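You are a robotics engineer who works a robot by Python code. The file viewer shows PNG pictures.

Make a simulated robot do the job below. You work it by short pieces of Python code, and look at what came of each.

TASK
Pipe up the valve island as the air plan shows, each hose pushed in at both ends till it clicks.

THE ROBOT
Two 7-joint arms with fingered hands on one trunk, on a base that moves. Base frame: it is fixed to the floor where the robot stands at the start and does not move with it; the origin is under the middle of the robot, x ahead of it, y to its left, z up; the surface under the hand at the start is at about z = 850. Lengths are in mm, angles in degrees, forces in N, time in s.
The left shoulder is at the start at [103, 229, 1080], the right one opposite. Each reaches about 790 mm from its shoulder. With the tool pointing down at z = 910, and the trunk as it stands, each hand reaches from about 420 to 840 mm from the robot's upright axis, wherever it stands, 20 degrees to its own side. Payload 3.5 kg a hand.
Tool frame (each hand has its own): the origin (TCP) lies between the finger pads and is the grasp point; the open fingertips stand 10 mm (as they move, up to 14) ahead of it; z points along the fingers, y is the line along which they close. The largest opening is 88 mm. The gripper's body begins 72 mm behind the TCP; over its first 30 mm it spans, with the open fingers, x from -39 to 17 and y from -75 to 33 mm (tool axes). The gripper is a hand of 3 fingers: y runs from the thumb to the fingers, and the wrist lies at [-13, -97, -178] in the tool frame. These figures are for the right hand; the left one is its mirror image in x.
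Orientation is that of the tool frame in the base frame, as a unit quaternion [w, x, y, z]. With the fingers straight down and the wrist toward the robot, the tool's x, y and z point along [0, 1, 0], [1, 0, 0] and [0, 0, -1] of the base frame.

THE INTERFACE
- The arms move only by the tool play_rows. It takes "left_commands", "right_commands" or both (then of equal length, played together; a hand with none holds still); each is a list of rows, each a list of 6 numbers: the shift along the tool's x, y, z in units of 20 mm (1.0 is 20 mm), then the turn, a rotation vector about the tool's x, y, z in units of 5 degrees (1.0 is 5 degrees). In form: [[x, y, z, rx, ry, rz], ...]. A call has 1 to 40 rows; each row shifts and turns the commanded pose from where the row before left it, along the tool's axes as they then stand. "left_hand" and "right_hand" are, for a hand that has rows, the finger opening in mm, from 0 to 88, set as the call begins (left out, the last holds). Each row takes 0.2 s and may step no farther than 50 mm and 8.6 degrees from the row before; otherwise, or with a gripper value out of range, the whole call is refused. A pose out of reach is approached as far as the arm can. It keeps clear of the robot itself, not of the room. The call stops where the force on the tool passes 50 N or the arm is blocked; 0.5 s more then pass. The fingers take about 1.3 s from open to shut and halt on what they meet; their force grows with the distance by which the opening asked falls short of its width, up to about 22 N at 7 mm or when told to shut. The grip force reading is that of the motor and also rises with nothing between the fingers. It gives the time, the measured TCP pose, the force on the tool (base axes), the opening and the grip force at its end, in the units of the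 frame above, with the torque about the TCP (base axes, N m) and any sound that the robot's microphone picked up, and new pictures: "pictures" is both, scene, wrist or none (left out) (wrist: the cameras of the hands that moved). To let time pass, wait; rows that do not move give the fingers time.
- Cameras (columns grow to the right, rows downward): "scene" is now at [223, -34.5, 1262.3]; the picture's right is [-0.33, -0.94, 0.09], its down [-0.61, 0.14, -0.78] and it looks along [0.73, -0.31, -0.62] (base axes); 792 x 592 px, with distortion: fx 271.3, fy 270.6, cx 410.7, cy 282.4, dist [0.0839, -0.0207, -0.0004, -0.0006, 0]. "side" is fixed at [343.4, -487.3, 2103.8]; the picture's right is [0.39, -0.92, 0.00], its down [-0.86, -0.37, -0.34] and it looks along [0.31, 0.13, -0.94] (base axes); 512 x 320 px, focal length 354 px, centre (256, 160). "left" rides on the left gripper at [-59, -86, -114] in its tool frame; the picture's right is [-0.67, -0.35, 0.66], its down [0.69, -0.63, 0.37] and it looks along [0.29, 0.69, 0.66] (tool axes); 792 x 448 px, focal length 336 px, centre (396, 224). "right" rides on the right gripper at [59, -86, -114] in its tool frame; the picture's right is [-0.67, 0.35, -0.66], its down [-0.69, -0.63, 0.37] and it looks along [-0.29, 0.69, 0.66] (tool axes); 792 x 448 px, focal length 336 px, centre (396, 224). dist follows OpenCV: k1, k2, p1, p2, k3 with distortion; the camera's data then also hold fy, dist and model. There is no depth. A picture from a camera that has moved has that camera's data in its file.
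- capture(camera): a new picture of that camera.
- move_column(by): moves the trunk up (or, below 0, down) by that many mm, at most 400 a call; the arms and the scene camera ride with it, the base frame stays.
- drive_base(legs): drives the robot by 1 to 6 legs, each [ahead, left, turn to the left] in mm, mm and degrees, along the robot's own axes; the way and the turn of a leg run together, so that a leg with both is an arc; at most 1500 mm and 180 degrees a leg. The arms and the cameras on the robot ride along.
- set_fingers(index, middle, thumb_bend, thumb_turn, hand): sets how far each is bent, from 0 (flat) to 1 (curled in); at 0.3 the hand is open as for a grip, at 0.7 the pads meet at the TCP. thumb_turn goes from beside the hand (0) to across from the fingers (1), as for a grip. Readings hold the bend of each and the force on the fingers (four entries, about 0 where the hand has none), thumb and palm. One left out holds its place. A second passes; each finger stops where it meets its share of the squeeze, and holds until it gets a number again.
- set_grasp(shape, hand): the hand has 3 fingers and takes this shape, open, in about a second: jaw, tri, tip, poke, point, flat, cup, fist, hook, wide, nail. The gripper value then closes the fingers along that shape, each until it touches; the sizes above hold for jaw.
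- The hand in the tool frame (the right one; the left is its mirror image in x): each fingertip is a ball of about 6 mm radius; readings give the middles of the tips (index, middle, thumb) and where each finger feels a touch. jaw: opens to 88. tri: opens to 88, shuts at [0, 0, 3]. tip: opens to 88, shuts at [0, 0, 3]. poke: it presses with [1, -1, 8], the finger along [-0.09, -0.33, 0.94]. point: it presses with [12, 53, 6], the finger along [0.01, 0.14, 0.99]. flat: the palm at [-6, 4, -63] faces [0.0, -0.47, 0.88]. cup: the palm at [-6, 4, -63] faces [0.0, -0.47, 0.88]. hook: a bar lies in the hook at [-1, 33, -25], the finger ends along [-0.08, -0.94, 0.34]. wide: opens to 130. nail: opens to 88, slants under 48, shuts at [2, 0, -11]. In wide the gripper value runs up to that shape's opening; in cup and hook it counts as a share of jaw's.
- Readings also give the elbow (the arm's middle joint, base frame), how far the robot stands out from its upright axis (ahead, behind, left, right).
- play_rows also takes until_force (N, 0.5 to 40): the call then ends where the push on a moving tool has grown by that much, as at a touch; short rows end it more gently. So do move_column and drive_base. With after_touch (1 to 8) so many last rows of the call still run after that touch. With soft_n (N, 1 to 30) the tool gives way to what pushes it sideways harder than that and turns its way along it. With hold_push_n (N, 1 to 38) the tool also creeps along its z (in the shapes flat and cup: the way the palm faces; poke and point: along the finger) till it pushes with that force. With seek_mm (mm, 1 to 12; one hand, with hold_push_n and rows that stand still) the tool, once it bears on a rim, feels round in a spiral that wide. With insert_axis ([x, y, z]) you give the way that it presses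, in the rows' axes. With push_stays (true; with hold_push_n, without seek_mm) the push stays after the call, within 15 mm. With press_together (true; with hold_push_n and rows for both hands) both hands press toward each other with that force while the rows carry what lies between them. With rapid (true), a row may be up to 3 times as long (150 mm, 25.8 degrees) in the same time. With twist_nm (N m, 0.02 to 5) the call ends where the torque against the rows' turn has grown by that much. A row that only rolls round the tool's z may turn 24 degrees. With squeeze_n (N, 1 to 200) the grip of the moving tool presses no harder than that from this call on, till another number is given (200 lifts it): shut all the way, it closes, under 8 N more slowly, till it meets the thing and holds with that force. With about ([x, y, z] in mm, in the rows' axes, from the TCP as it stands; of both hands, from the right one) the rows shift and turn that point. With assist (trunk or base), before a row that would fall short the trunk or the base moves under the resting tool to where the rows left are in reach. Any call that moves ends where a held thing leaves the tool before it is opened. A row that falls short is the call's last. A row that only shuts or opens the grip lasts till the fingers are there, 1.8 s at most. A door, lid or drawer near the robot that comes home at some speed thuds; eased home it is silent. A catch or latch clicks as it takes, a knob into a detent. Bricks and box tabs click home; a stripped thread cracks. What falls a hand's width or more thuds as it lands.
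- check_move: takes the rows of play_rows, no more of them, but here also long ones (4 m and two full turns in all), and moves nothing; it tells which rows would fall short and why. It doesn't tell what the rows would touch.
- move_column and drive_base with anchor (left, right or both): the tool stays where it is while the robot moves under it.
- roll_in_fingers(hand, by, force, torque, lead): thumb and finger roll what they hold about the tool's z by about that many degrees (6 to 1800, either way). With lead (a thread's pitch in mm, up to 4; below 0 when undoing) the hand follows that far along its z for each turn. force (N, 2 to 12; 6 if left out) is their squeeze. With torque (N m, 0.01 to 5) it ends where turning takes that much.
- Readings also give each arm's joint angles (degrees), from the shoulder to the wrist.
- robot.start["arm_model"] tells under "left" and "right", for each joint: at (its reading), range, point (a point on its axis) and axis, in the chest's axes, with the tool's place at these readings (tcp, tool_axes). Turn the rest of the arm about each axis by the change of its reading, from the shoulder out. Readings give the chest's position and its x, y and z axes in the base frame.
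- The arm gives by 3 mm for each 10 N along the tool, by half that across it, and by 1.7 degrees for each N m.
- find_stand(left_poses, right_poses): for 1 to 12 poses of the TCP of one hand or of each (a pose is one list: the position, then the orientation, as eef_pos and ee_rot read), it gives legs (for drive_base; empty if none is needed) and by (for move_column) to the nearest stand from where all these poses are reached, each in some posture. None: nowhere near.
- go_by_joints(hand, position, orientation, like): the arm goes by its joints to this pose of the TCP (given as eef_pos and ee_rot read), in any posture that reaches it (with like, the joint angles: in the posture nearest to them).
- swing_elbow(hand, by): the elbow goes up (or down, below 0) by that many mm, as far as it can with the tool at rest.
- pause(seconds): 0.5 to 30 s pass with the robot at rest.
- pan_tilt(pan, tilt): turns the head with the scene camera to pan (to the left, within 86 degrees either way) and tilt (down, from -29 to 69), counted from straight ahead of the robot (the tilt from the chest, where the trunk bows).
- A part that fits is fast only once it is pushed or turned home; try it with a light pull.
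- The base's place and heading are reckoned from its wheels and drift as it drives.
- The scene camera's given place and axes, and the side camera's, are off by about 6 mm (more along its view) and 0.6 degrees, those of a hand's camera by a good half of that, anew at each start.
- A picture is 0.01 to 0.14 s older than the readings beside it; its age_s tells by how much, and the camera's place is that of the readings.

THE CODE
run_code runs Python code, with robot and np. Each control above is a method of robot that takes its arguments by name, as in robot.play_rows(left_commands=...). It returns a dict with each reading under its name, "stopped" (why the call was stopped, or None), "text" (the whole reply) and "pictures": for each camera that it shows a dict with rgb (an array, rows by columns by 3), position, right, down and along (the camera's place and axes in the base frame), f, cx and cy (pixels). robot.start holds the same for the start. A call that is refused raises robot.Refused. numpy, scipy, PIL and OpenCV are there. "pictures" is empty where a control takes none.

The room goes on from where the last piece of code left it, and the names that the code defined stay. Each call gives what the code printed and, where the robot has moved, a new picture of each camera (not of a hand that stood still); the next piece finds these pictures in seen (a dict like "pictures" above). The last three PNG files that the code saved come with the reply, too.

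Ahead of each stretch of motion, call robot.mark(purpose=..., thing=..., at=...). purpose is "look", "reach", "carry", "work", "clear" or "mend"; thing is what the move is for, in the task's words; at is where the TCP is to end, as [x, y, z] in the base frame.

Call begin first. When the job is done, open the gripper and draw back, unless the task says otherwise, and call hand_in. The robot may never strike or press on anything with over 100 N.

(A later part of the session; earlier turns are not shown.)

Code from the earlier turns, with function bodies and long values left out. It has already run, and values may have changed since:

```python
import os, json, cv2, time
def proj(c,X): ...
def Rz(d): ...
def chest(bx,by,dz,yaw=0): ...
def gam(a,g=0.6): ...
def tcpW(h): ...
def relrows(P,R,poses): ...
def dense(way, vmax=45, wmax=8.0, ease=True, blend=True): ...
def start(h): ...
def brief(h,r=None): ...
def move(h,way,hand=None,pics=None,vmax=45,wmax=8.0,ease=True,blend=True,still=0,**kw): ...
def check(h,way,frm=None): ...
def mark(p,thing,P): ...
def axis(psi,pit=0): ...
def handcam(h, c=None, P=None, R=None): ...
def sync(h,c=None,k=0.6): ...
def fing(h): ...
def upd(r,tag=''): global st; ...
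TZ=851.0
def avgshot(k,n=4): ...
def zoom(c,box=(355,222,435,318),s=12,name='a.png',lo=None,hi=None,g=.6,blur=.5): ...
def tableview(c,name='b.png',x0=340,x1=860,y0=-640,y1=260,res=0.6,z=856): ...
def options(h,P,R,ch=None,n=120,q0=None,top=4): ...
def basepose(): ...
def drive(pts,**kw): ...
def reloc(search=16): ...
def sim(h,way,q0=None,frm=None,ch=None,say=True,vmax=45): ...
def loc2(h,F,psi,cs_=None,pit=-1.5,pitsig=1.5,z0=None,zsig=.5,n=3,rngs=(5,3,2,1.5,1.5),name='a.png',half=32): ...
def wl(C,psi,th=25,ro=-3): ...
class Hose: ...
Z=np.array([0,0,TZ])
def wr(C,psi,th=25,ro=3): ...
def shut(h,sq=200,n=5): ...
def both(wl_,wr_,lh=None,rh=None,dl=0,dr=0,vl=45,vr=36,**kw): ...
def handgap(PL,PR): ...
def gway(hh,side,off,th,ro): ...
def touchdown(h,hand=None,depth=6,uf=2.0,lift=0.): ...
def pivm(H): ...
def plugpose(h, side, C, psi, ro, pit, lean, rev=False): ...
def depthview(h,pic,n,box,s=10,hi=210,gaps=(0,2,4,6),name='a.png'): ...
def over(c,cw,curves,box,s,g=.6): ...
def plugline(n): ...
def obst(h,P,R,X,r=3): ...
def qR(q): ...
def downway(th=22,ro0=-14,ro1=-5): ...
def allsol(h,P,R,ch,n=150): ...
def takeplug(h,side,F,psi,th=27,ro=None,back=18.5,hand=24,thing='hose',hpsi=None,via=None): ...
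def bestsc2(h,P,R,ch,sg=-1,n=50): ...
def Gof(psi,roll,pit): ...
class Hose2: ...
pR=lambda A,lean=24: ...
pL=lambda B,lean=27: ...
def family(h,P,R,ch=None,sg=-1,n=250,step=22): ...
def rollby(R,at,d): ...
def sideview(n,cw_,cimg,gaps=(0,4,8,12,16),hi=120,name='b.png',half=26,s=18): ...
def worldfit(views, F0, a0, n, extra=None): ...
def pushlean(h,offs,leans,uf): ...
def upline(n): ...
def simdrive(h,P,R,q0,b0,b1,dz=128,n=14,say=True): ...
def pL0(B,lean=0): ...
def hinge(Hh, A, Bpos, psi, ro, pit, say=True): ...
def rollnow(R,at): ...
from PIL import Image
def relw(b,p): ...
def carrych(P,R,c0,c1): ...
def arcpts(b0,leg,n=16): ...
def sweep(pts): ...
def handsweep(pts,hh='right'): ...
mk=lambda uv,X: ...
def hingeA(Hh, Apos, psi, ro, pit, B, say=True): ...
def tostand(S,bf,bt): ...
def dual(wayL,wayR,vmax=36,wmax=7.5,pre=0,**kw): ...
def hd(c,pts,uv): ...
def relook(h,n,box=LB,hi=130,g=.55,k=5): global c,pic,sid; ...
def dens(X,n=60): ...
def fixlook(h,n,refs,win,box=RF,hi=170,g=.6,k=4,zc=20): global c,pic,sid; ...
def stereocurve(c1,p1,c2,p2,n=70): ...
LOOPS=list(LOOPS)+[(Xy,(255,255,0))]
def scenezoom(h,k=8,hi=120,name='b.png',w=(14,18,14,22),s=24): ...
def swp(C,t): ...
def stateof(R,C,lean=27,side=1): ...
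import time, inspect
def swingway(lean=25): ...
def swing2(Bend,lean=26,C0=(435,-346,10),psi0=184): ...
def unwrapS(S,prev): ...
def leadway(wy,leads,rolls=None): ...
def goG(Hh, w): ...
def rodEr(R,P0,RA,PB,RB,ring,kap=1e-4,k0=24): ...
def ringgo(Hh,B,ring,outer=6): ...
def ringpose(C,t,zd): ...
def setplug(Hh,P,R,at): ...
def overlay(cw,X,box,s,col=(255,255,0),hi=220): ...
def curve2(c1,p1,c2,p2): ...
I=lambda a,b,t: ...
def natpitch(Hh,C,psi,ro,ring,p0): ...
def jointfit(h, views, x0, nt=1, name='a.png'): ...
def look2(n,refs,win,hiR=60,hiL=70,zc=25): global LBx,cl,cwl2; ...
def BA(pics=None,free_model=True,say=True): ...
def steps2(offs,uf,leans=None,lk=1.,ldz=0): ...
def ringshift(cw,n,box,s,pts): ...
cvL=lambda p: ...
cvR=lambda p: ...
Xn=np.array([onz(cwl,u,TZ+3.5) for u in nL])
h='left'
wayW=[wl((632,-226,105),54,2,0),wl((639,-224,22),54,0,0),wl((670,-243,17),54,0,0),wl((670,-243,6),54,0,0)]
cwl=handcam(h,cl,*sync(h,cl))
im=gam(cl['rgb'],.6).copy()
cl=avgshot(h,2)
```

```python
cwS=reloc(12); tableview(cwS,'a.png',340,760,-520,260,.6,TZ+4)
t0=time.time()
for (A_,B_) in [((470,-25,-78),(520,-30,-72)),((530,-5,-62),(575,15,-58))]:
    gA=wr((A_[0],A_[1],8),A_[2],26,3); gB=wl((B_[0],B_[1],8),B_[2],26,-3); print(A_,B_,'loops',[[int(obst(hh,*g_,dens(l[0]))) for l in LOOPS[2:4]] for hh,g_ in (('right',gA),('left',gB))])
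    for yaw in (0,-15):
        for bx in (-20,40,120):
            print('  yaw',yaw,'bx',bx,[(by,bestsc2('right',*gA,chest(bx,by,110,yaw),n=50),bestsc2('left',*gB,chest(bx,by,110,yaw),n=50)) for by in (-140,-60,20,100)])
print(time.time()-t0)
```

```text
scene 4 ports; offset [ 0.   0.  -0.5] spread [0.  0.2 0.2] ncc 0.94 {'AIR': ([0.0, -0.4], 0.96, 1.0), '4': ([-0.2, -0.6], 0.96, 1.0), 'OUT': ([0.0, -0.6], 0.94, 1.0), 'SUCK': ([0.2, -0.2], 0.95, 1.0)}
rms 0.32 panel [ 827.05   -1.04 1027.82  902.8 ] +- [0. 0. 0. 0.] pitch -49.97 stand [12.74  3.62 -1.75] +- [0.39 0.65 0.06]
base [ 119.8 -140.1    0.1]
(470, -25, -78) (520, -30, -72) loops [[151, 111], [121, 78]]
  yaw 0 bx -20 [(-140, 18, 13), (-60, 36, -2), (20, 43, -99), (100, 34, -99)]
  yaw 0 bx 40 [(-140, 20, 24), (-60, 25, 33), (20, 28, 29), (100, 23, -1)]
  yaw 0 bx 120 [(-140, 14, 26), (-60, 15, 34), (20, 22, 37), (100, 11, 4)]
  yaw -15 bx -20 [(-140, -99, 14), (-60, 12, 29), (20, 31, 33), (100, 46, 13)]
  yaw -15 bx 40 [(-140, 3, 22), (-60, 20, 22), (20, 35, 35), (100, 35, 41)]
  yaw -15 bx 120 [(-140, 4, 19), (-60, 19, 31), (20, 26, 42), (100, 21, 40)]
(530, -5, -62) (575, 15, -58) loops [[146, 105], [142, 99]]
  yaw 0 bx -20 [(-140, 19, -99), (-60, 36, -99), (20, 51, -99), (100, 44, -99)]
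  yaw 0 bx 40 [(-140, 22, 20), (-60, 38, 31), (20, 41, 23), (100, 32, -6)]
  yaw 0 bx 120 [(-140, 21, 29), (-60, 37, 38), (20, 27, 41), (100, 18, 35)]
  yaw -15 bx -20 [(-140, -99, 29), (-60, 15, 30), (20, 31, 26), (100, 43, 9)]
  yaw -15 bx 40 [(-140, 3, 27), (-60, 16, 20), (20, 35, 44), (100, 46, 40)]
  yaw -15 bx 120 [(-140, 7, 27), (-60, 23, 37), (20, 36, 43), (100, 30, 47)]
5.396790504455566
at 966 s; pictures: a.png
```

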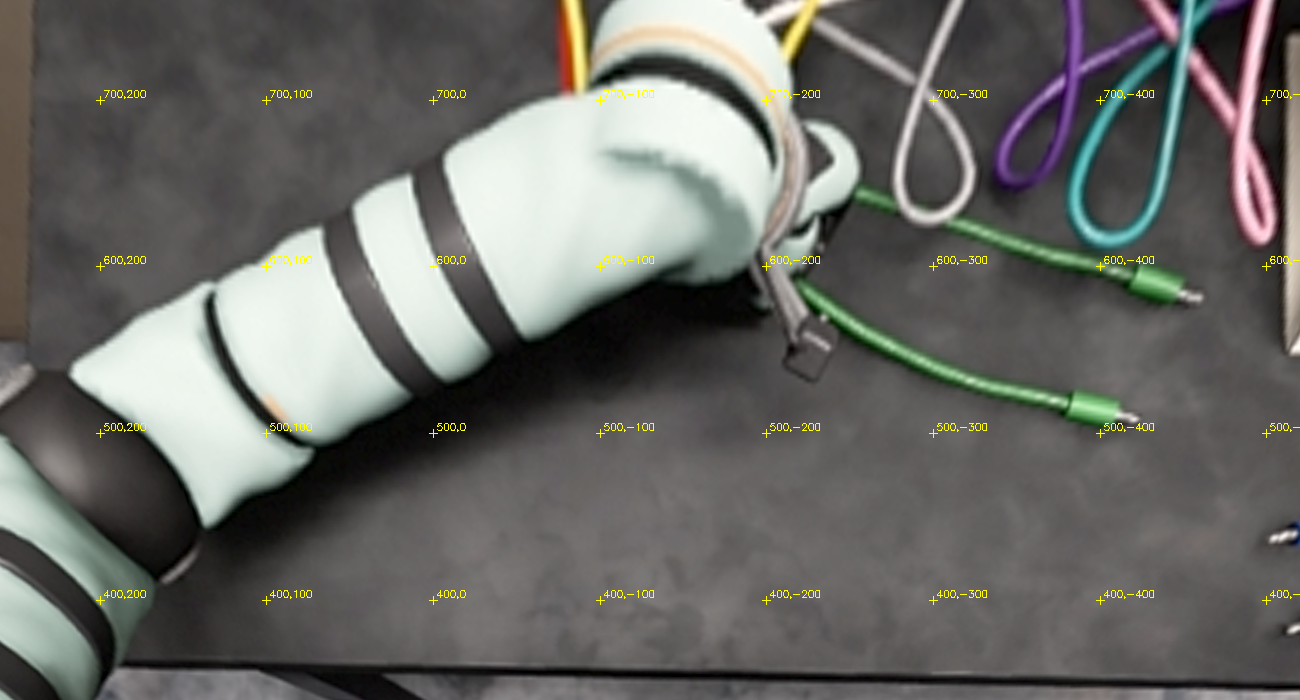

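```python
gA=wr((535,-10,8),-76,26,3); gB=wl((582,-5,8),-74,26,-3)
R4=pR((814,-225.4,177,-1,5,0),30); LH=pL((725,-130,412,10,-16,67),27); LS=pL((817,-33.7,52,0,-10,0),30); Ld=wl((485,205,8),118,0,10)
for S in [(125,-140,0),(130,-90,0),(130,-50,0),(130,-10,0),(135,-50,-8),(135,-10,-8),(135,30,-8),(145,-50,0)]:
    for dz in (110,):
        ch=chest(S[0],S[1],dz,S[2]); print(S,dz,'A',bestsc2('right',*gA,ch),'B',max(bestsc2('left',*gB,ch),bestsc2('left',*gB,ch,1)),'4',max(bestsc2('right',*R4,ch),bestsc2('right',*R4,ch,1)),'hold',bestsc2('left',*LH,ch),'SUCK',max(bestsc2('left',*LS,ch),bestsc2('left',*LS,ch,1)),'drag',max(bestsc2('left',*Ld,ch),bestsc2('left',*Ld,ch,1)))
```

```text
(125, -140, 0) 110 A 18 B 54 4 34 hold 37 SUCK 19 drag 12
(130, -90, 0) 110 A 27 B 54 4 37 hold 41 SUCK 21 drag 8
(130, -50, 0) 110 A 30 B 52 4 36 hold 45 SUCK 17 drag 8
(130, -10, 0) 110 A 28 B 48 4 34 hold 50 SUCK 8 drag 8
(135, -50, -8) 110 A 25 B 59 4 19 hold 36 SUCK 39 drag -99
(135, -10, -8) 110 A 33 B 61 4 16 hold 41 SUCK 35 drag -99
(135, 30, -8) 110 A 29 B 57 4 9 hold 47 SUCK 30 drag 3
(145, -50, 0) 110 A 29 B 57 4 43 hold 42 SUCK 27 drag 5
at 966 s; pictures: none, as the robot has not moved
```

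```python
RED=dens(np.array([[800,-125,177],[740,-127,160],[680,-135,115],[620,-140,80],[580,-125,62],[575,-100,55],[610,-82,50],[700,-80,50],[800,-87,52]])+Z,60)
for ro,ln in ((0,0),(12,0),(18,-10)):
    wayD=[wl((530,-200,22),66,0,ro*.3),wl((492,-140,24),82,ln*.5,ro*.6),wl((492,-60,24),88,ln,ro),wl((530,40,24),82,ln,ro),wl((560,130,22),84,ln,ro),wl((540,185,20),96,ln,ro),wl((505,200,14),106,ln,ro)]
    print(ro,ln,'yellow',[int(obst(h,*w,dens(LOOPS[3][0]))) for w in wayD],'red',[int(obst(h,*w,RED)) for w in wayD]); sim(h,wayD)
```

```text
0 0 yellow [62, 47, 59, 119, 201, 238, 250] red [58, 45, 50, 112, 194, 227, 239]
0 q [  46   14  -56  108   48 -107   85] minscore 36 lim 36 arm 56 hand 37 body 143
1 q [  28   10  -48  121   40 -128   93] minscore 23 lim 23 arm 28 hand 39 body 71
2 q [  12    6  -33  130   31 -124   74] minscore 14 lim 14 arm 40 hand 40 body 35
3 q [   9   -1   -4  129   39 -116   37] minscore 14 lim 14 arm 47 hand 40 body 17
4 q [  11   26   -1  122   55 -105   45] minscore 17 lim 17 arm 42 hand 38 body 55
5 q [   5   36    0  125   55 -100   57] minscore 19 lim 19 arm 67 hand 36 body 184
6 q [  -1   39   -1  130   50 -102   70] minscore 14 lim 14 arm 91 hand 30 body 206
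12 0 yellow [61, 43, 53, 117, 198, 235, 248] red [58, 43, 46, 110, 187, 224, 237]
0 q [  52   16  -59  106   56 -107   89] minscore 38 lim 38 arm 78 hand 38 body 170
1 q [  27    4  -42  118   49 -136   93] minscore 26 lim 26 arm 30 hand 38 body 47
2 q [  17    0  -25  124   49 -145   82] minscore 19 lim 19 arm 38 hand 35 body 13
3 q [  17    1   -3  123   55 -139   54] minscore 19 lim 19 arm 34 hand 35 body 21
4 q [  19   23    1  116   68 -126   54] minscore 23 lim 23 arm 35 hand 33 body 68
5 q [  13   34    1  119   70 -120   64] minscore 25 lim 25 arm 57 hand 31 body 173
6 q [   6   39    1  125   69 -119   76] minscore 19 lim 19 arm 84 hand 25 body 224
18 -10 yellow [61, 40, 54, 120, 204, 251, 267] red [58, 39, 48, 114, 200, 241, 257]
0 q [  56   18  -62  105   60 -106   93] minscore 39 lim 39 arm 98 hand 37 body 191
1 q [  35   14  -46  118   62 -132  105] minscore 26 lim 26 arm 26 hand 36 body 111
2 q [  22   13  -26  124   72 -142   99] minscore 20 lim 20 arm 33 hand 31 body 74
3 q [  20   15   -6  119   78 -139   74] minscore 21 lim 21 arm 38 hand 31 body 84
4 q [  21   30    0  110   83 -125   62] minscore 27 lim 27 arm 49 hand 29 body 140
5 q [  14   42    1  113   83 -114   68] minscore 31 lim 31 arm 71 hand 27 body 210
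6 q [   5   47    1  120   80 -109   78] minscore 24 lim 24 arm 105 hand 21 body 258
at 966 s; pictures: none, as the robot has not moved
```

```python
for S3 in [(35,-70,0),(50,-70,-3)]:
    b0=basepose(); Pn,Rn=tcpW(h); Rr=Rz(S3[2]-b0[2]); Pn1=np.r_[S3[:2],0]+Rr@(Pn-[b0[0],b0[1],0]); Rn1=Rr@Rn; ch3=chest(S3[0],S3[1],110,S3[2]); print(S3,Pn1.round())
    ro,ln=8,0
    wayD=[wl((497,-60,24),74,ln,ro*.5),wl((530,40,24),80,ln,ro),wl((555,130,22),88,ln,ro),wl((520,185,20),102,ln,ro),wl((465,200,14),116,ln,ro)]
    sim(h,wayD,frm=(Pn1,Rn1),ch=ch3)
    for A_,B_ in [((520,-15,-72),(570,-5,-68)),((500,-20,-80),(550,-20,-76))]:
        print('  picks',bestsc2('right',*wr((A_[0],A_[1],8),A_[2],26,3),ch3),bestsc2('left',*wl((B_[0],B_[1],8),B_[2],26,-3),ch3),bestsc2('left',*wl((B_[0],B_[1],8),B_[2],26,-3),ch3,1))
print(sweep([(40,-70,0)]))
```

```text
(35, -70, 0) [ 502. -144.  862.]
0 q [  41   15  -40  107   52 -114   78] minscore 37 lim 37 arm 65 hand 39 body 138
1 q [  35   17  -23  106   56 -118   67] minscore 37 lim 37 arm 58 hand 38 body 122
2 q [  32   21  -11  103   56 -116   60] minscore 38 lim 38 arm 56 hand 36 body 127
3 q [  24   17   -2  112   52 -125   67] minscore 32 lim 32 arm 56 hand 34 body 121
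4 q [  15   12    0  123   47 -134   79] minscore 21 lim 21 arm 71 hand 28 body 86
  picks 33 19 19
  picks 32 11 22
(50, -70, -3) [ 513. -168.  862.]
0 q [  32    9  -32  112   47 -121   73] minscore 32 lim 32 arm 48 hand 39 body 86
1 q [  27    9  -13  112   51 -125   61] minscore 31 lim 31 arm 43 hand 38 body 77
2 q [  26   12    0  110   51 -123   54] minscore 32 lim 32 arm 42 hand 36 body 94
3 q [  19   20    0  118   55 -127   71] minscore 26 lim 26 arm 47 hand 34 body 114
4 q [  10   19   -1  128   54 -136   88] minscore 16 lim 16 arm 68 hand 28 body 117
  picks 31 28 35
  picks 28 25 37
base [66, 71, 76, 82, 87, 93, 98, 103, 109, 114, 120, 125, 130, 136, 141, 147]
left [12, 12, 12, 12, 12, 12, 12, 12, 12, 12, 12, 12, 12, 12, 12, 12]
right [100, 106, 112, 119, 125, 131, 138, 144, 150, 157, 164, 170, 177, 183, 190, 196]
[ 66  12 100]
at 966 s; pictures: none, as the robot has not moved
```

```python
r=drive([(48,-70,-2)]); cwS=reloc(25); brief(h,r); fing(h)
tableview(cwS,'a.png',340,760,-520,260,.6,TZ+4)
```

```text
legs [[-73.0, 68.9, -2.1]]
scene 4 ports; offset [ 0.   0.6 -0.5] spread [0.  0.6 0.3] ncc 0.93 {'AIR': ([0.6, -0.4], 0.93, 1.0), '4': ([-0.0, -0.5], 0.95, 1.0), 'OUT': ([0.6, -0.4], 0.96, 1.0), 'SUCK': ([0.6, -0.8], 0.97, 1.0)}
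rms 0.18 panel [ 827.05   -1.04 1027.82  902.8 ] +- [0. 0. 0. 0.] pitch -49.97 stand [16.55  3.88 -1.64] +- [1.58 4.07 0.28]
base [ 46.3 -70.7  -1.9]
left t=967.4 P=[ 511.3 -160.4  860.7] F=[-1.   0.  -0.8] M=[ 0.   -0.02  0.01] w=0.0 g=22.4 q=[ 53  16 -54  95  54 -88  60] el=[346. 179. 987.]
  tips [[-2.6, 4.5, -9.6], [7.3, -1.9, -49.3], [-2.4, -9.9, -10.7]] ff [0.0, 0.0, 0.0, 0.0, 0.1, 0.1] touch None
at 968 s; pictures: scene, right, left, side, a.png
```

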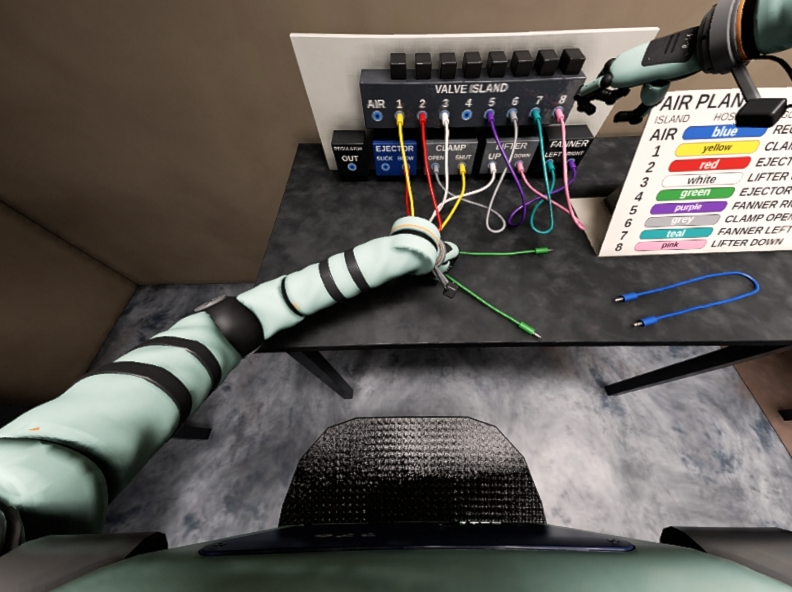

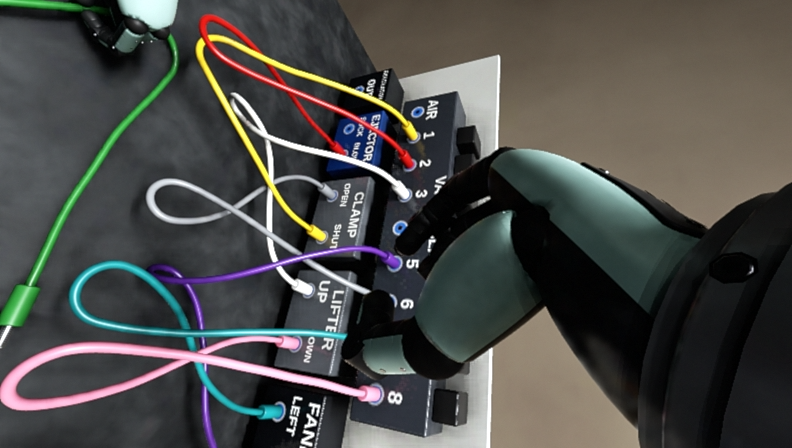

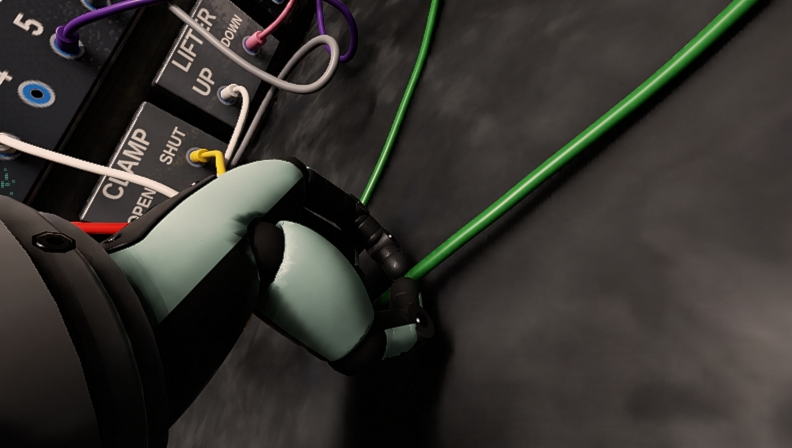

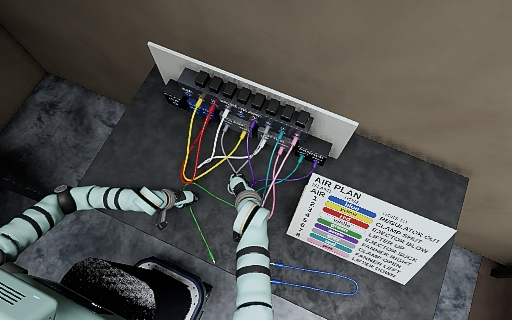

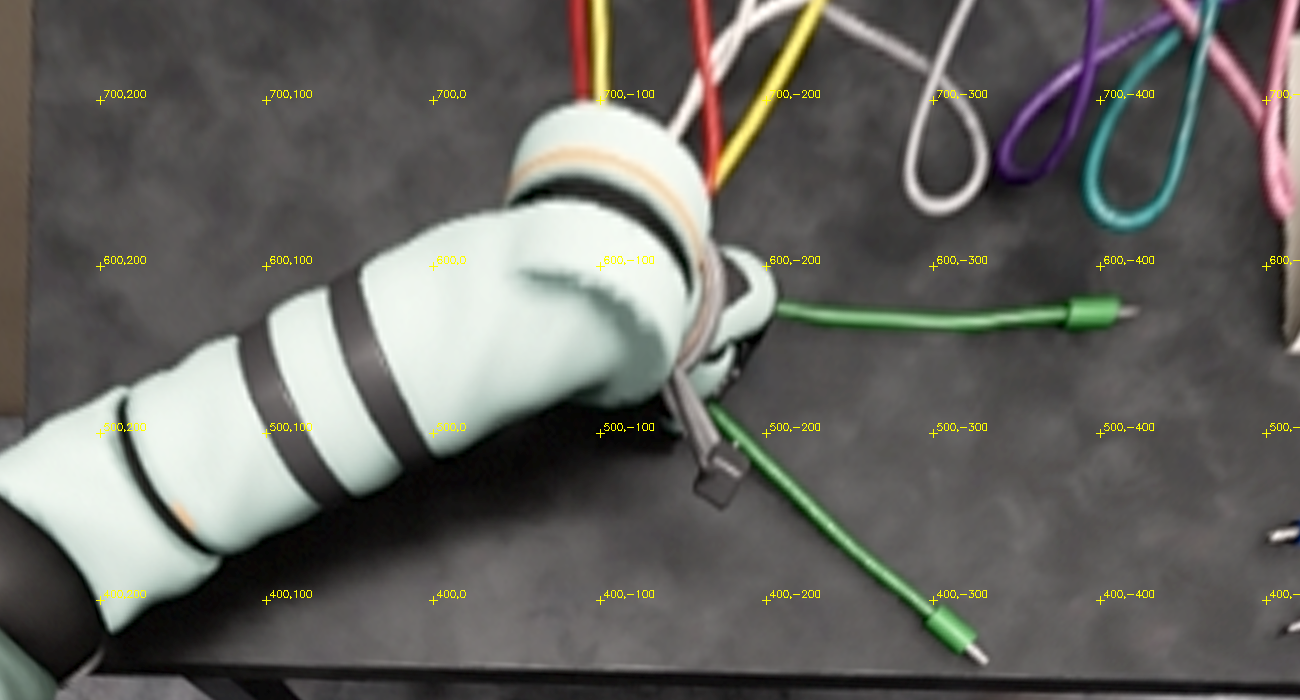

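```python
wayD=[wl((495,-115,15),58,0,2),wl((495,-55,16),68,0,4),wl((530,40,20),76,0,7),wl((558,125,20),84,0,8)]
print([int(obst(h,*w,dens(LOOPS[3][0]))) for w in wayD],[int(obst(h,*w,RED)) for w in wayD]); sim(h,wayD); print(check(h,wayD))
mark('carry','green hose',wl((470,200,10),105,0,8)[0])
r=move(h,wayD,vmax=26,wmax=6); fing(h)
cwS=reloc(12); tableview(cwS,'a.png',340,760,-420,300,.55,TZ+4)
```

```text
[40, 51, 114, 195] [42, 45, 107, 185]
0 q [ 49  21 -53 103  54 -95  70] minscore 41 lim 41 arm 78 hand 32 body 179
1 q [  32   13  -34  109   48 -112   64] minscore 35 lim 35 arm 54 hand 32 body 102
2 q [  29   16  -19  109   54 -116   59] minscore 34 lim 34 arm 52 hand 33 body 105
3 q [  28   18   -7  105   54 -116   54] minscore 37 lim 37 arm 52 hand 34 body 114
('every row is in reach', 7)
left t=970.8 P=[558.1 127.1 860.5] F=[-0.4 -0.2  0.4] M=[-0.02  0.   -0.02] w=0.0 g=22.2 q=[ 37  46 -33 107  66 -97  71] el=[ 281.  346. 1005.] err=[0.3 0.6 0.6] 0.5deg
   left joints allow a turn about the tool's z of : [160.0, -60.0]
  tips [[-2.6, 4.5, -9.6], [7.3, -1.9, -49.3], [-2.1, -9.3, -10.9]] ff [0.0, 0.1, 0.1, 0.0, 0.0, 0.1] touch None
scene 4 ports; offset [-0.  -0.5  0.3] spread [0.  0.1 0.2] ncc 0.92 {'AIR': ([-0.6, 0.2], 0.92, 1.0), '4': ([-0.4, 0.2], 0.94, 1.0), 'OUT': ([-0.5, 0.5], 0.96, 1.0), 'SUCK': ([-0.4, 0.3], 0.96, 1.0)}
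rms 0.17 panel [ 827.05   -1.04 1027.82  902.8 ] +- [0. 0. 0. 0.] pitch -49.97 stand [16.41  4.11 -1.64] +- [1.11 2.88 0.2 ]
base [ 47.8 -70.2  -1.9]
at 971 s; pictures: scene, left, side, a.png
```

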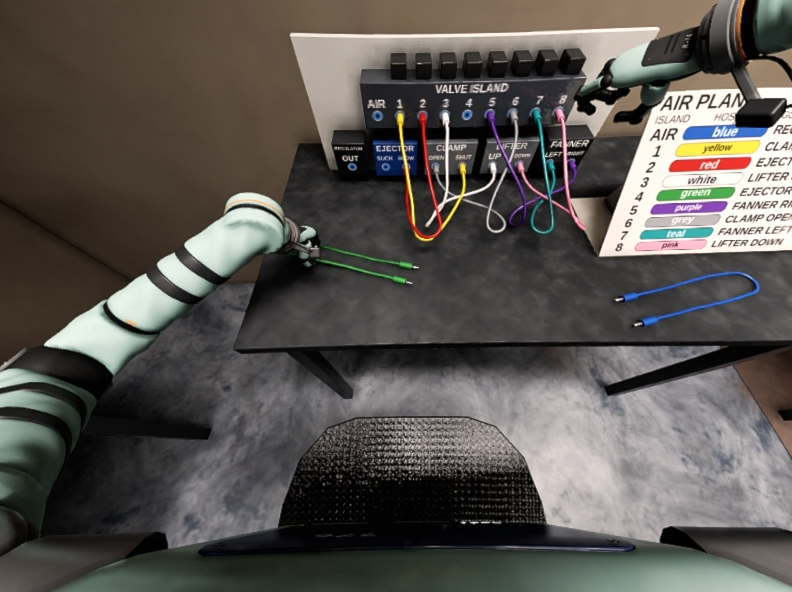

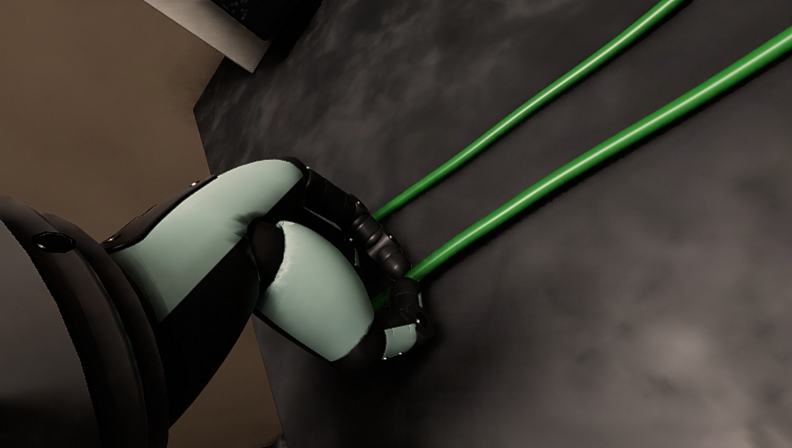

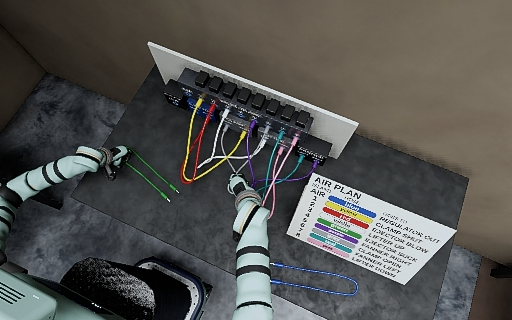

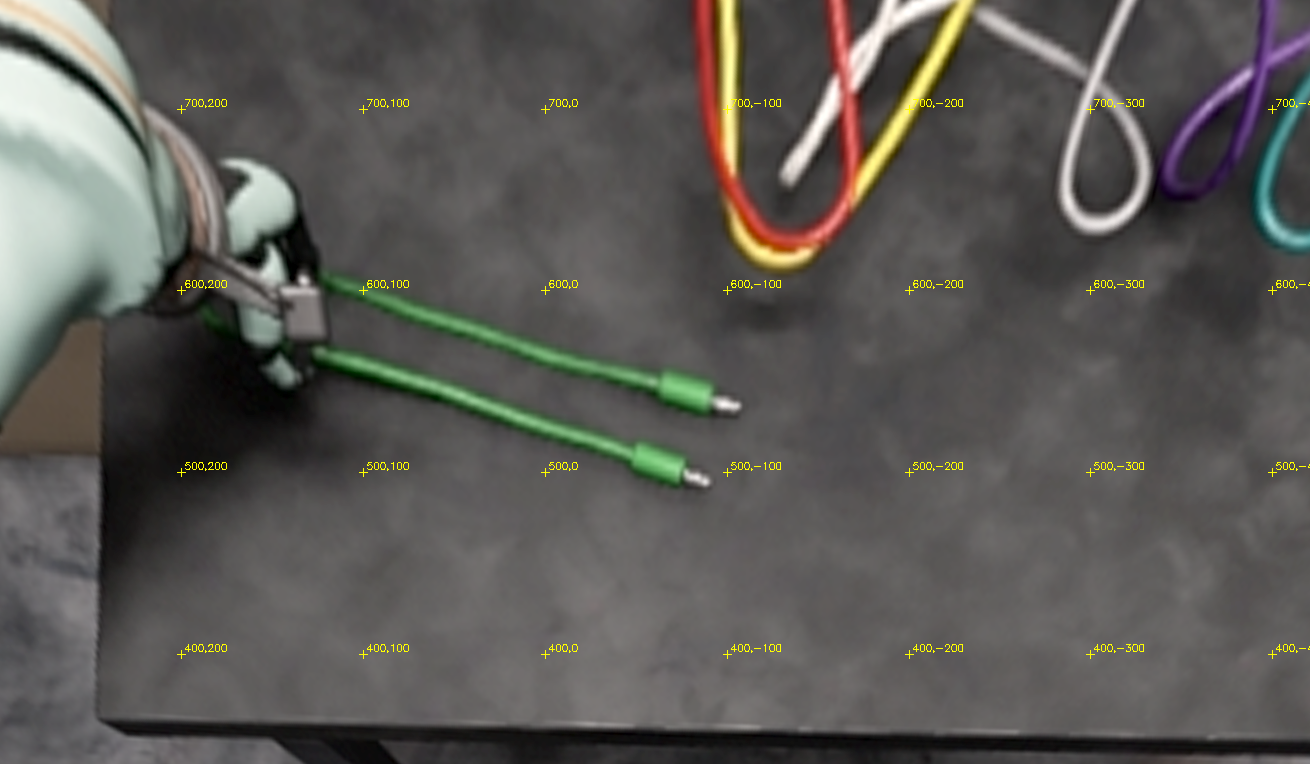

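```python
wayD=[wl((540,170,18),90,0,7),wl((495,193,14),97,0,5),wl((448,197,10),104,0,3)]
sim(h,wayD); print(check(h,wayD))
r=move(h,wayD,vmax=24,wmax=6); fing(h)
cwS=reloc(12); tableview(cwS,'a.png',340,700,-200,300,.45,TZ+4)
```

```text
0 q [  24   35  -13  110   61 -109   65] minscore 34 lim 34 arm 79 hand 32 body 203
1 q [  13   22   -1  121   52 -117   62] minscore 23 lim 23 arm 72 hand 30 body 137
2 q [   4   15    0  131   43 -119   63] minscore 13 lim 13 arm 89 hand 27 body 103
('every row is in reach', 4)
left t=973.0 P=[449.8 200.2 849.4] F=[0.4 1.  0.2] M=[-0.01  0.   -0.04] w=0.0 g=22.6 q=[  13   57  -25  132   55 -103   98] el=[ 173.  407. 1003.] err=[ 1.5  1.6 -0.6] 0.3deg
   left joints allow a turn about the tool's z of : [310.0, -70.0]
  tips [[-2.6, 4.5, -9.6], [7.3, -1.9, -49.3], [-2.1, -9.3, -10.9]] ff [0.0, 0.0, 0.0, 0.0, 0.0, 0.0] touch None
scene 4 ports; offset [-0.  -0.2  0.2] spread [0.  0.1 0.2] ncc 0.91 {'AIR': ([-0.2, 0.2], 0.91, 1.0), '4': ([-0.1, 0.3], 0.94, 1.0), 'OUT': ([-0.3, 0.4], 0.95, 1.0), 'SUCK': ([-0.1, 0.2], 0.96, 1.0)}
rms 0.17 panel [ 827.05   -1.04 1027.82  902.8 ] +- [0. 0. 0. 0.] pitch -49.97 stand [16.3   4.15 -1.64] +- [0.91 2.36 0.16]
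base [ 47.8 -69.8  -1.9]
at 973 s; pictures: scene, left, side, a.png
```

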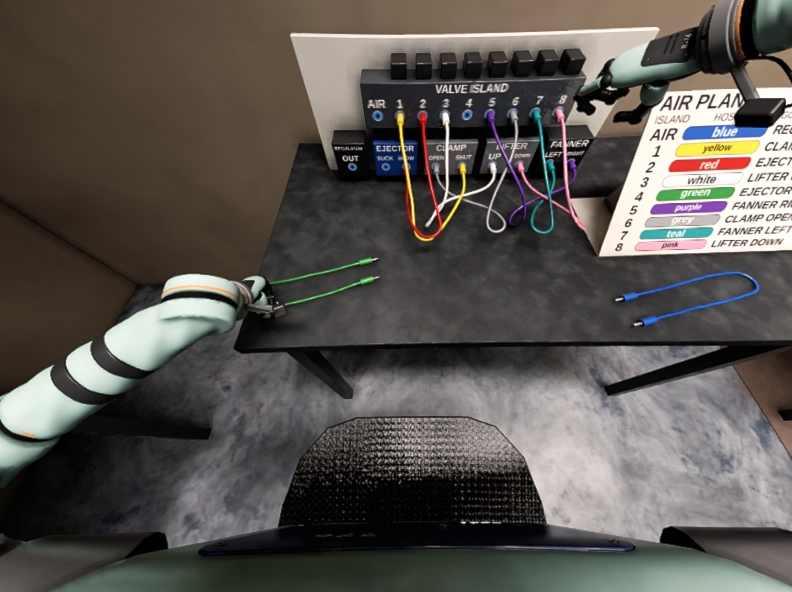

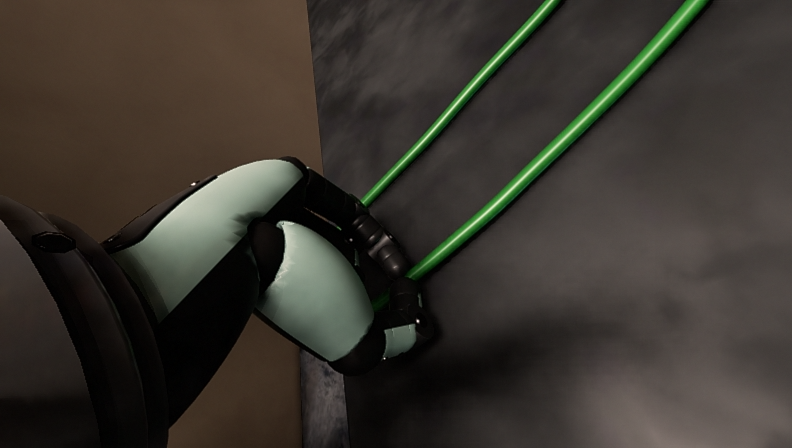

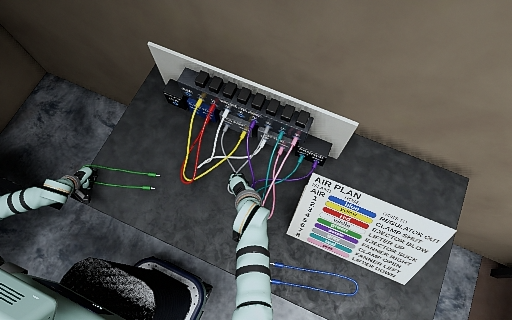

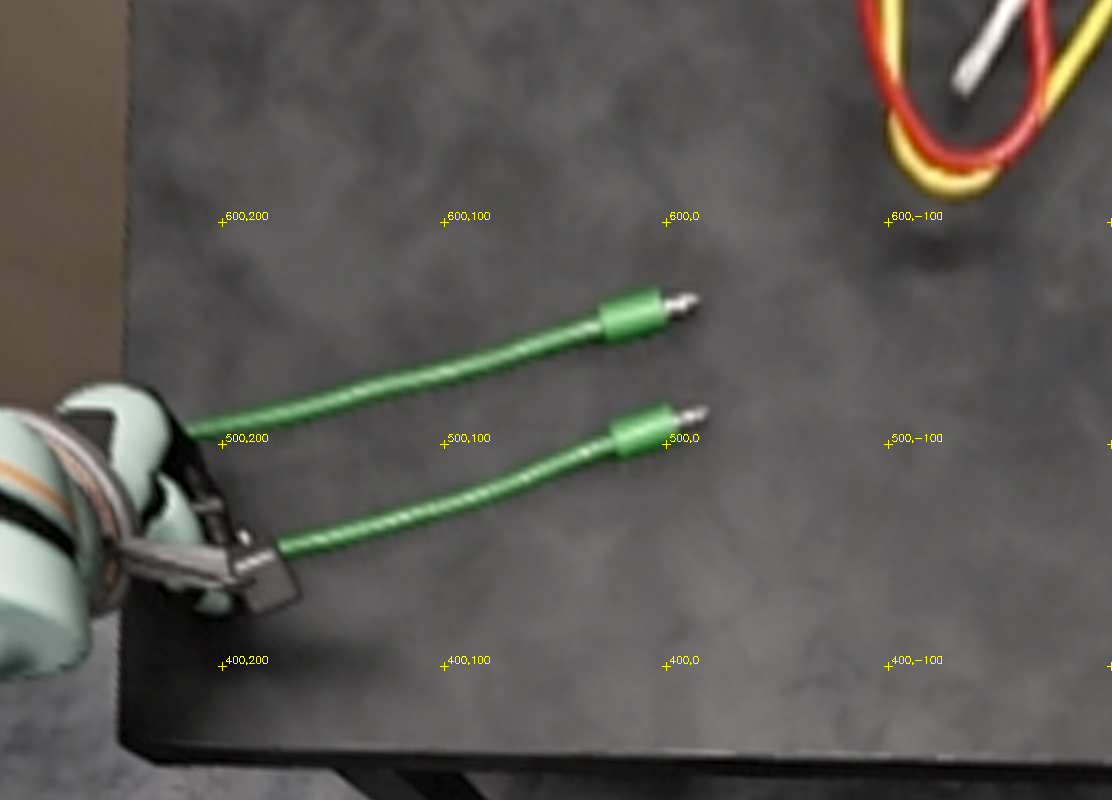

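```python
FA=np.array([510,-5,TZ+7.]); psiA=-74; FB=np.array([561,0,TZ+7.]); psiB=-76
CA=FA-19.5*axis(psiA,0); CB=FB-19.5*axis(psiB,0)
P,R=start('left')
wL=[(P+[0,0,35],R),wl((490,185,90),70,6,0),wl((535,130,120),5,16,0),wl((CB[0]-3,CB[1]+14,78),psiB,26,-3)]
gB=wl((CB[0],CB[1],8),psiB,26,-3); oB=wl((622,58,14),-54,26,-3)
sim('left',wL+[gB,oB]); print(check('left',wL+[gB,oB]))
wR=[wr((520,-250,230),-40,26,3),wr((455,-130,140),-62,26,3)]; pA=wr((CA[0]-8,CA[1]+8,78),psiA,26,3); gA=wr((CA[0],CA[1],8),psiA,26,3)
sim('right',wR+[pA,gA]); print(check('right',wR+[pA,gA])); print(handgap(wL[-1],wR[-1]),handgap(gB,wR[-1]),handgap(oB,pA),handgap(oB,gA))
```

```text
0 q [  12   49  -16  134   63 -117   97] minscore 10 lim 10 arm 144 hand 62 body 205
1 q [  18   36   -1  129   73 -116   47] minscore 10 lim 10 arm 116 hand 73 body 197
2 q [  34   31    1  108  107 -122  -13] minscore 17 lim 17 arm 95 hand 109 body 208
3 q [  61   27  -29   61  152 -145  -75] minscore 12 lim 12 arm 91 hand 89 body 206
4 q [  60   22  -32   49  138 -134  -93] minscore 19 lim 19 arm 116 hand 19 body 221
5 q [  69   29  -51   33  146 -109 -106] minscore 13 lim 13 arm 122 hand 21 body 228
('every row is in reach', 28)
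0 q [  64   66  -40  128 -148   88  167] minscore -99 lim 3 arm 260 hand 206 body 208
1 q [  67   43  -48  121 -161  112  169] minscore -163 lim 3 arm 200 hand 173 body 183
2 q [  97  -14  -72   33 -161  112  169] minscore -182 lim 3 arm 210 hand 91 body 134
3 q [  77    2  -63   56 -161   96  169] minscore -186 lim 3 arm 169 hand 22 body 159
('right hand would fall short: row 5, 6, 7, 8, 9, 10, 11, 12, 13 (row 5: joint 5, 7 at its end (1 is at the shoulder); short by 30.0 mm and 4.0 degrees; another posture of the arm reaches the last pose; with assist the robot looks for a place from which the rows are in reach)', 13)
138.0 154.0 57.0 40.0
at 973 s; pictures: scene, side
```

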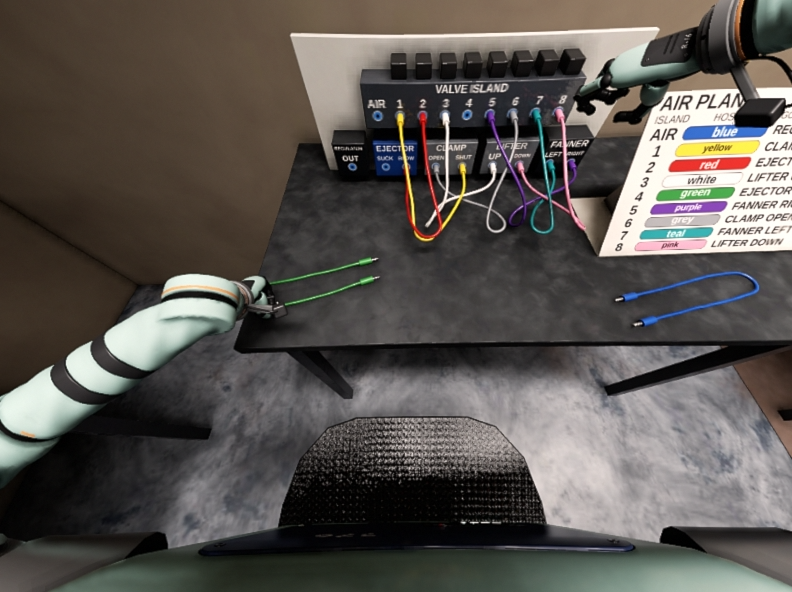

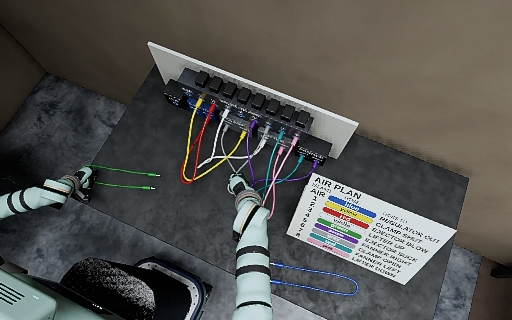

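```python
Wr=wr((465,-135,150),-58,26,3)
qs=options('right',*Wr,top=4)
for q in qs[-4:]: print(q.round()); sim('right',[pA,gA],q0=q,frm=Wr)
# or by rows, with the elbow lowered through the wrist's straight position
for via in [[pR((600,-340,290,-25,0,25),27)],[pR((580,-330,280,-20,15,30),27)],[pR((560,-330,260,-10,25,15),27)]]:
    print(check('right',via+[Wr,pA,gA])[0][:150]); 
```

```text
0 [ 35  -1 -30 129 107 147 111] score 15 elbow [ 248. -278.  920.] {'arm': 64, 'hand': 161, 'tcp': 142, 'body': 56, 'dev': 353, 'zmin': 992, 'maxj': 153}
1 [ 47  18 -40 129 124 151 134] score 13 elbow [ 309. -359.  971.] {'arm': 76, 'hand': 161, 'tcp': 142, 'body': 125, 'dev': 337, 'zmin': 992, 'maxj': 171}
2 [ 137   30 -128  130 -152   65  -93] score 12 elbow [ 336. -294. 1394.] {'arm': 310, 'hand': 161, 'tcp': 142, 'body': 112, 'dev': 37, 'zmin': 992, 'maxj': 208}
3 [ 59  30 -52 130 146 141 161] score 11 elbow [ 347. -402. 1037.] {'arm': 135, 'hand': 161, 'tcp': 142, 'body': 140, 'dev': 327, 'zmin': 992, 'maxj': 192}
4 [  31   -7  -27  129   37 -143   40] score 15 elbow [ 229. -251.  914.] {'arm': 65, 'hand': 161, 'tcp': 142, 'body': 26, 'dev': 218, 'zmin': 992, 'maxj': 169}
5 [  51   23  -45  130   73 -148   84] score 14 elbow [ 326. -378.  995.] {'arm': 95, 'hand': 161, 'tcp': 142, 'body': 140, 'dev': 165, 'zmin': 992, 'maxj': 174}
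6 [ 140   28 -131  130   62  -61  126] score 14 elbow [ 327. -276. 1403.] {'arm': 310, 'hand': 161, 'tcp': 142, 'body': 103, 'dev': 111, 'zmin': 992, 'maxj': 108}
7 [  38    5  -33  129   55 -150   61] score 14 elbow [ 269. -307.  932.] {'arm': 63, 'hand': 161, 'tcp': 142, 'body': 92, 'dev': 183, 'zmin': 992, 'maxj': 177}
[  31.   -7.  -27.  129.   37. -143.   40.]
0 q [  60   -5  -57   86   49 -137   94] minscore 18 lim 18 arm 68 hand 89 body 55
1 q [  71    2  -78   80   56 -118  104] minscore 23 lim 23 arm 122 hand 19 body 157
[  51.   23.  -45.  130.   73. -148.   84.]
0 q [  86    5  -81   87   76 -123  115] minscore 20 lim 20 arm 124 hand 89 body 148
1 q [  83    3  -91   80   67 -110  112] minscore 26 lim 26 arm 136 hand 19 body 181
[ 140.   28. -131.  130.   62.  -61.  126.]
0 q [ 106    5 -100   87   86 -101  119] minscore 23 lim 23 arm 218 hand 89 body 114
1 q [  84    3  -92   80   68 -109  113] minscore 26 lim 26 arm 137 hand 19 body 181
[  38.    5.  -33.  129.   55. -150.   61.]
0 q [  62   -4  -58   86   51 -137   96] minscore 19 lim 19 arm 67 hand 89 body 64
1 q [  72    2  -79   80   58 -117  105] minscore 23 lim 23 arm 124 hand 19 body 161
right hand would fall short: row 7, 8, 9, 10, 11, 12, 13, 14, 15, 16 (row 7: joint 5, 7 at its end (1 is at the shoulder); short by 18.0 mm and 2.0 de
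every row is in reach
every row is in reach
at 973 s; pictures: scene, side
```

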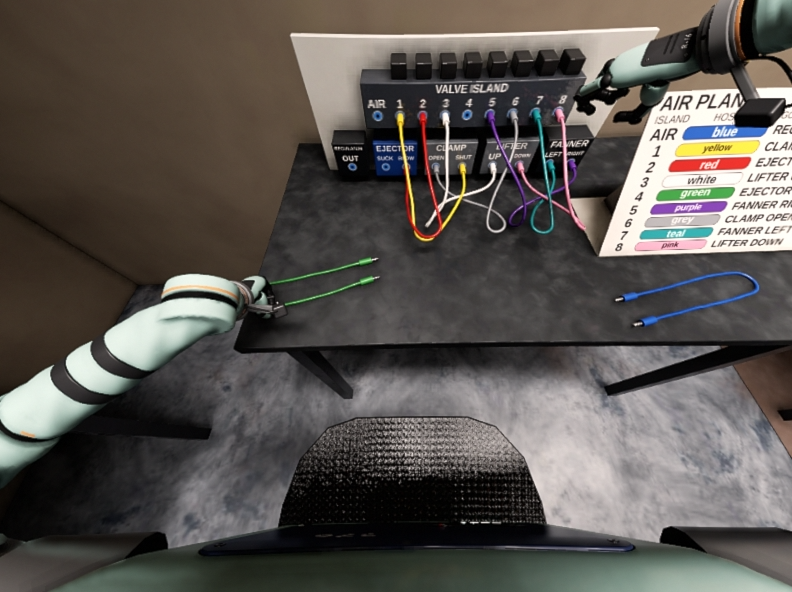

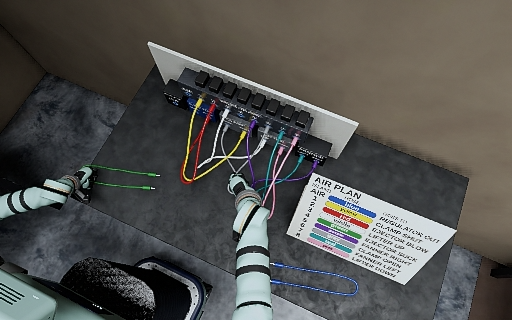

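```python
Wr=wr((480,-95,135),-62,26,3); wR=[pR((575,-330,275,-18,20,26),27),Wr]
P,R=start('right'); rows=relrows(P,R,dense([(P,R)]+wR,36,8.0)); rows2=relrows(*Wr,dense([Wr,pA,gA],45,8.0,False))
txt=robot.check_move(right_commands=rows+rows2)['text'].split('\n')[0]; print(len(rows),txt); print(handgap(wL[-1],Wr),handgap(gB,Wr))
assert 'every row' in txt
mark('reach','green hose plug',gB[0])
r=upd(robot.play_rows(left_commands=[[0]*6]*2,left_hand=24)); fing('left')
r=both(wL,wR,vl=40,vr=36,dr=6)
cwS=reloc(12); FB,psiB,pitB=loc2('left',FB,psiB,cwS,half=45)
```

```text
15 every row is in reach
96.0 118.0
  tips [[-1.5, 19.0, -11.4], [7.8, -2.6, -39.6], [-0.8, -19.3, -12.3]] ff [0.0, 0.0, 0.0, 0.0, 0.0, 0.1] touch None
left t=980.3 P=[553.6  28.2 919.2] F=[-0.1  0.1  0.4] M=[ 0.01 -0.01  0.01] w=25.8 g=0.0 q=[  63   34  -40   64  154 -132  -84] el=[ 384.  250. 1063.] err=[ 0.5  1.7 -0.6] 0.2deg
right t=980.3 P=[ 484.4 -100.2  976.4] F=[-0.4  0.4  0.2] M=[-0.02 -0.02  0.04] w=24.8 g=0.1 q=[ 127   28 -116  122   75  -78  120] el=[ 368. -289. 1347.] err=[ 0.  -0.5 -0.4] 0.1deg
scene 4 ports; offset [ 0.   0.1 -0. ] spread [0.  0.2 0.3] ncc 0.93 {'AIR': ([-0.1, -0.0], 0.93, 1.0), '4': ([0.1, 0.1], 0.95, 1.0), 'OUT': ([0.1, -0.4], 0.94, 1.0), 'SUCK': ([0.1, -0.0], 0.97, 1.0)}
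rms 0.19 panel [ 827.05   -1.04 1027.82  902.8 ] +- [0. 0. 0. 0.] pitch -49.97 stand [16.31  4.69 -1.67] +- [0.79 2.04 0.14]
base [ 47.8 -68.4  -2. ]
plug [558.7   1.8 857.7] psi -76.4 pit -1.7 cam shifts [0.1 0.  0.6 0.8]
at 980 s; pictures: scene, right, left, side, a.png
```

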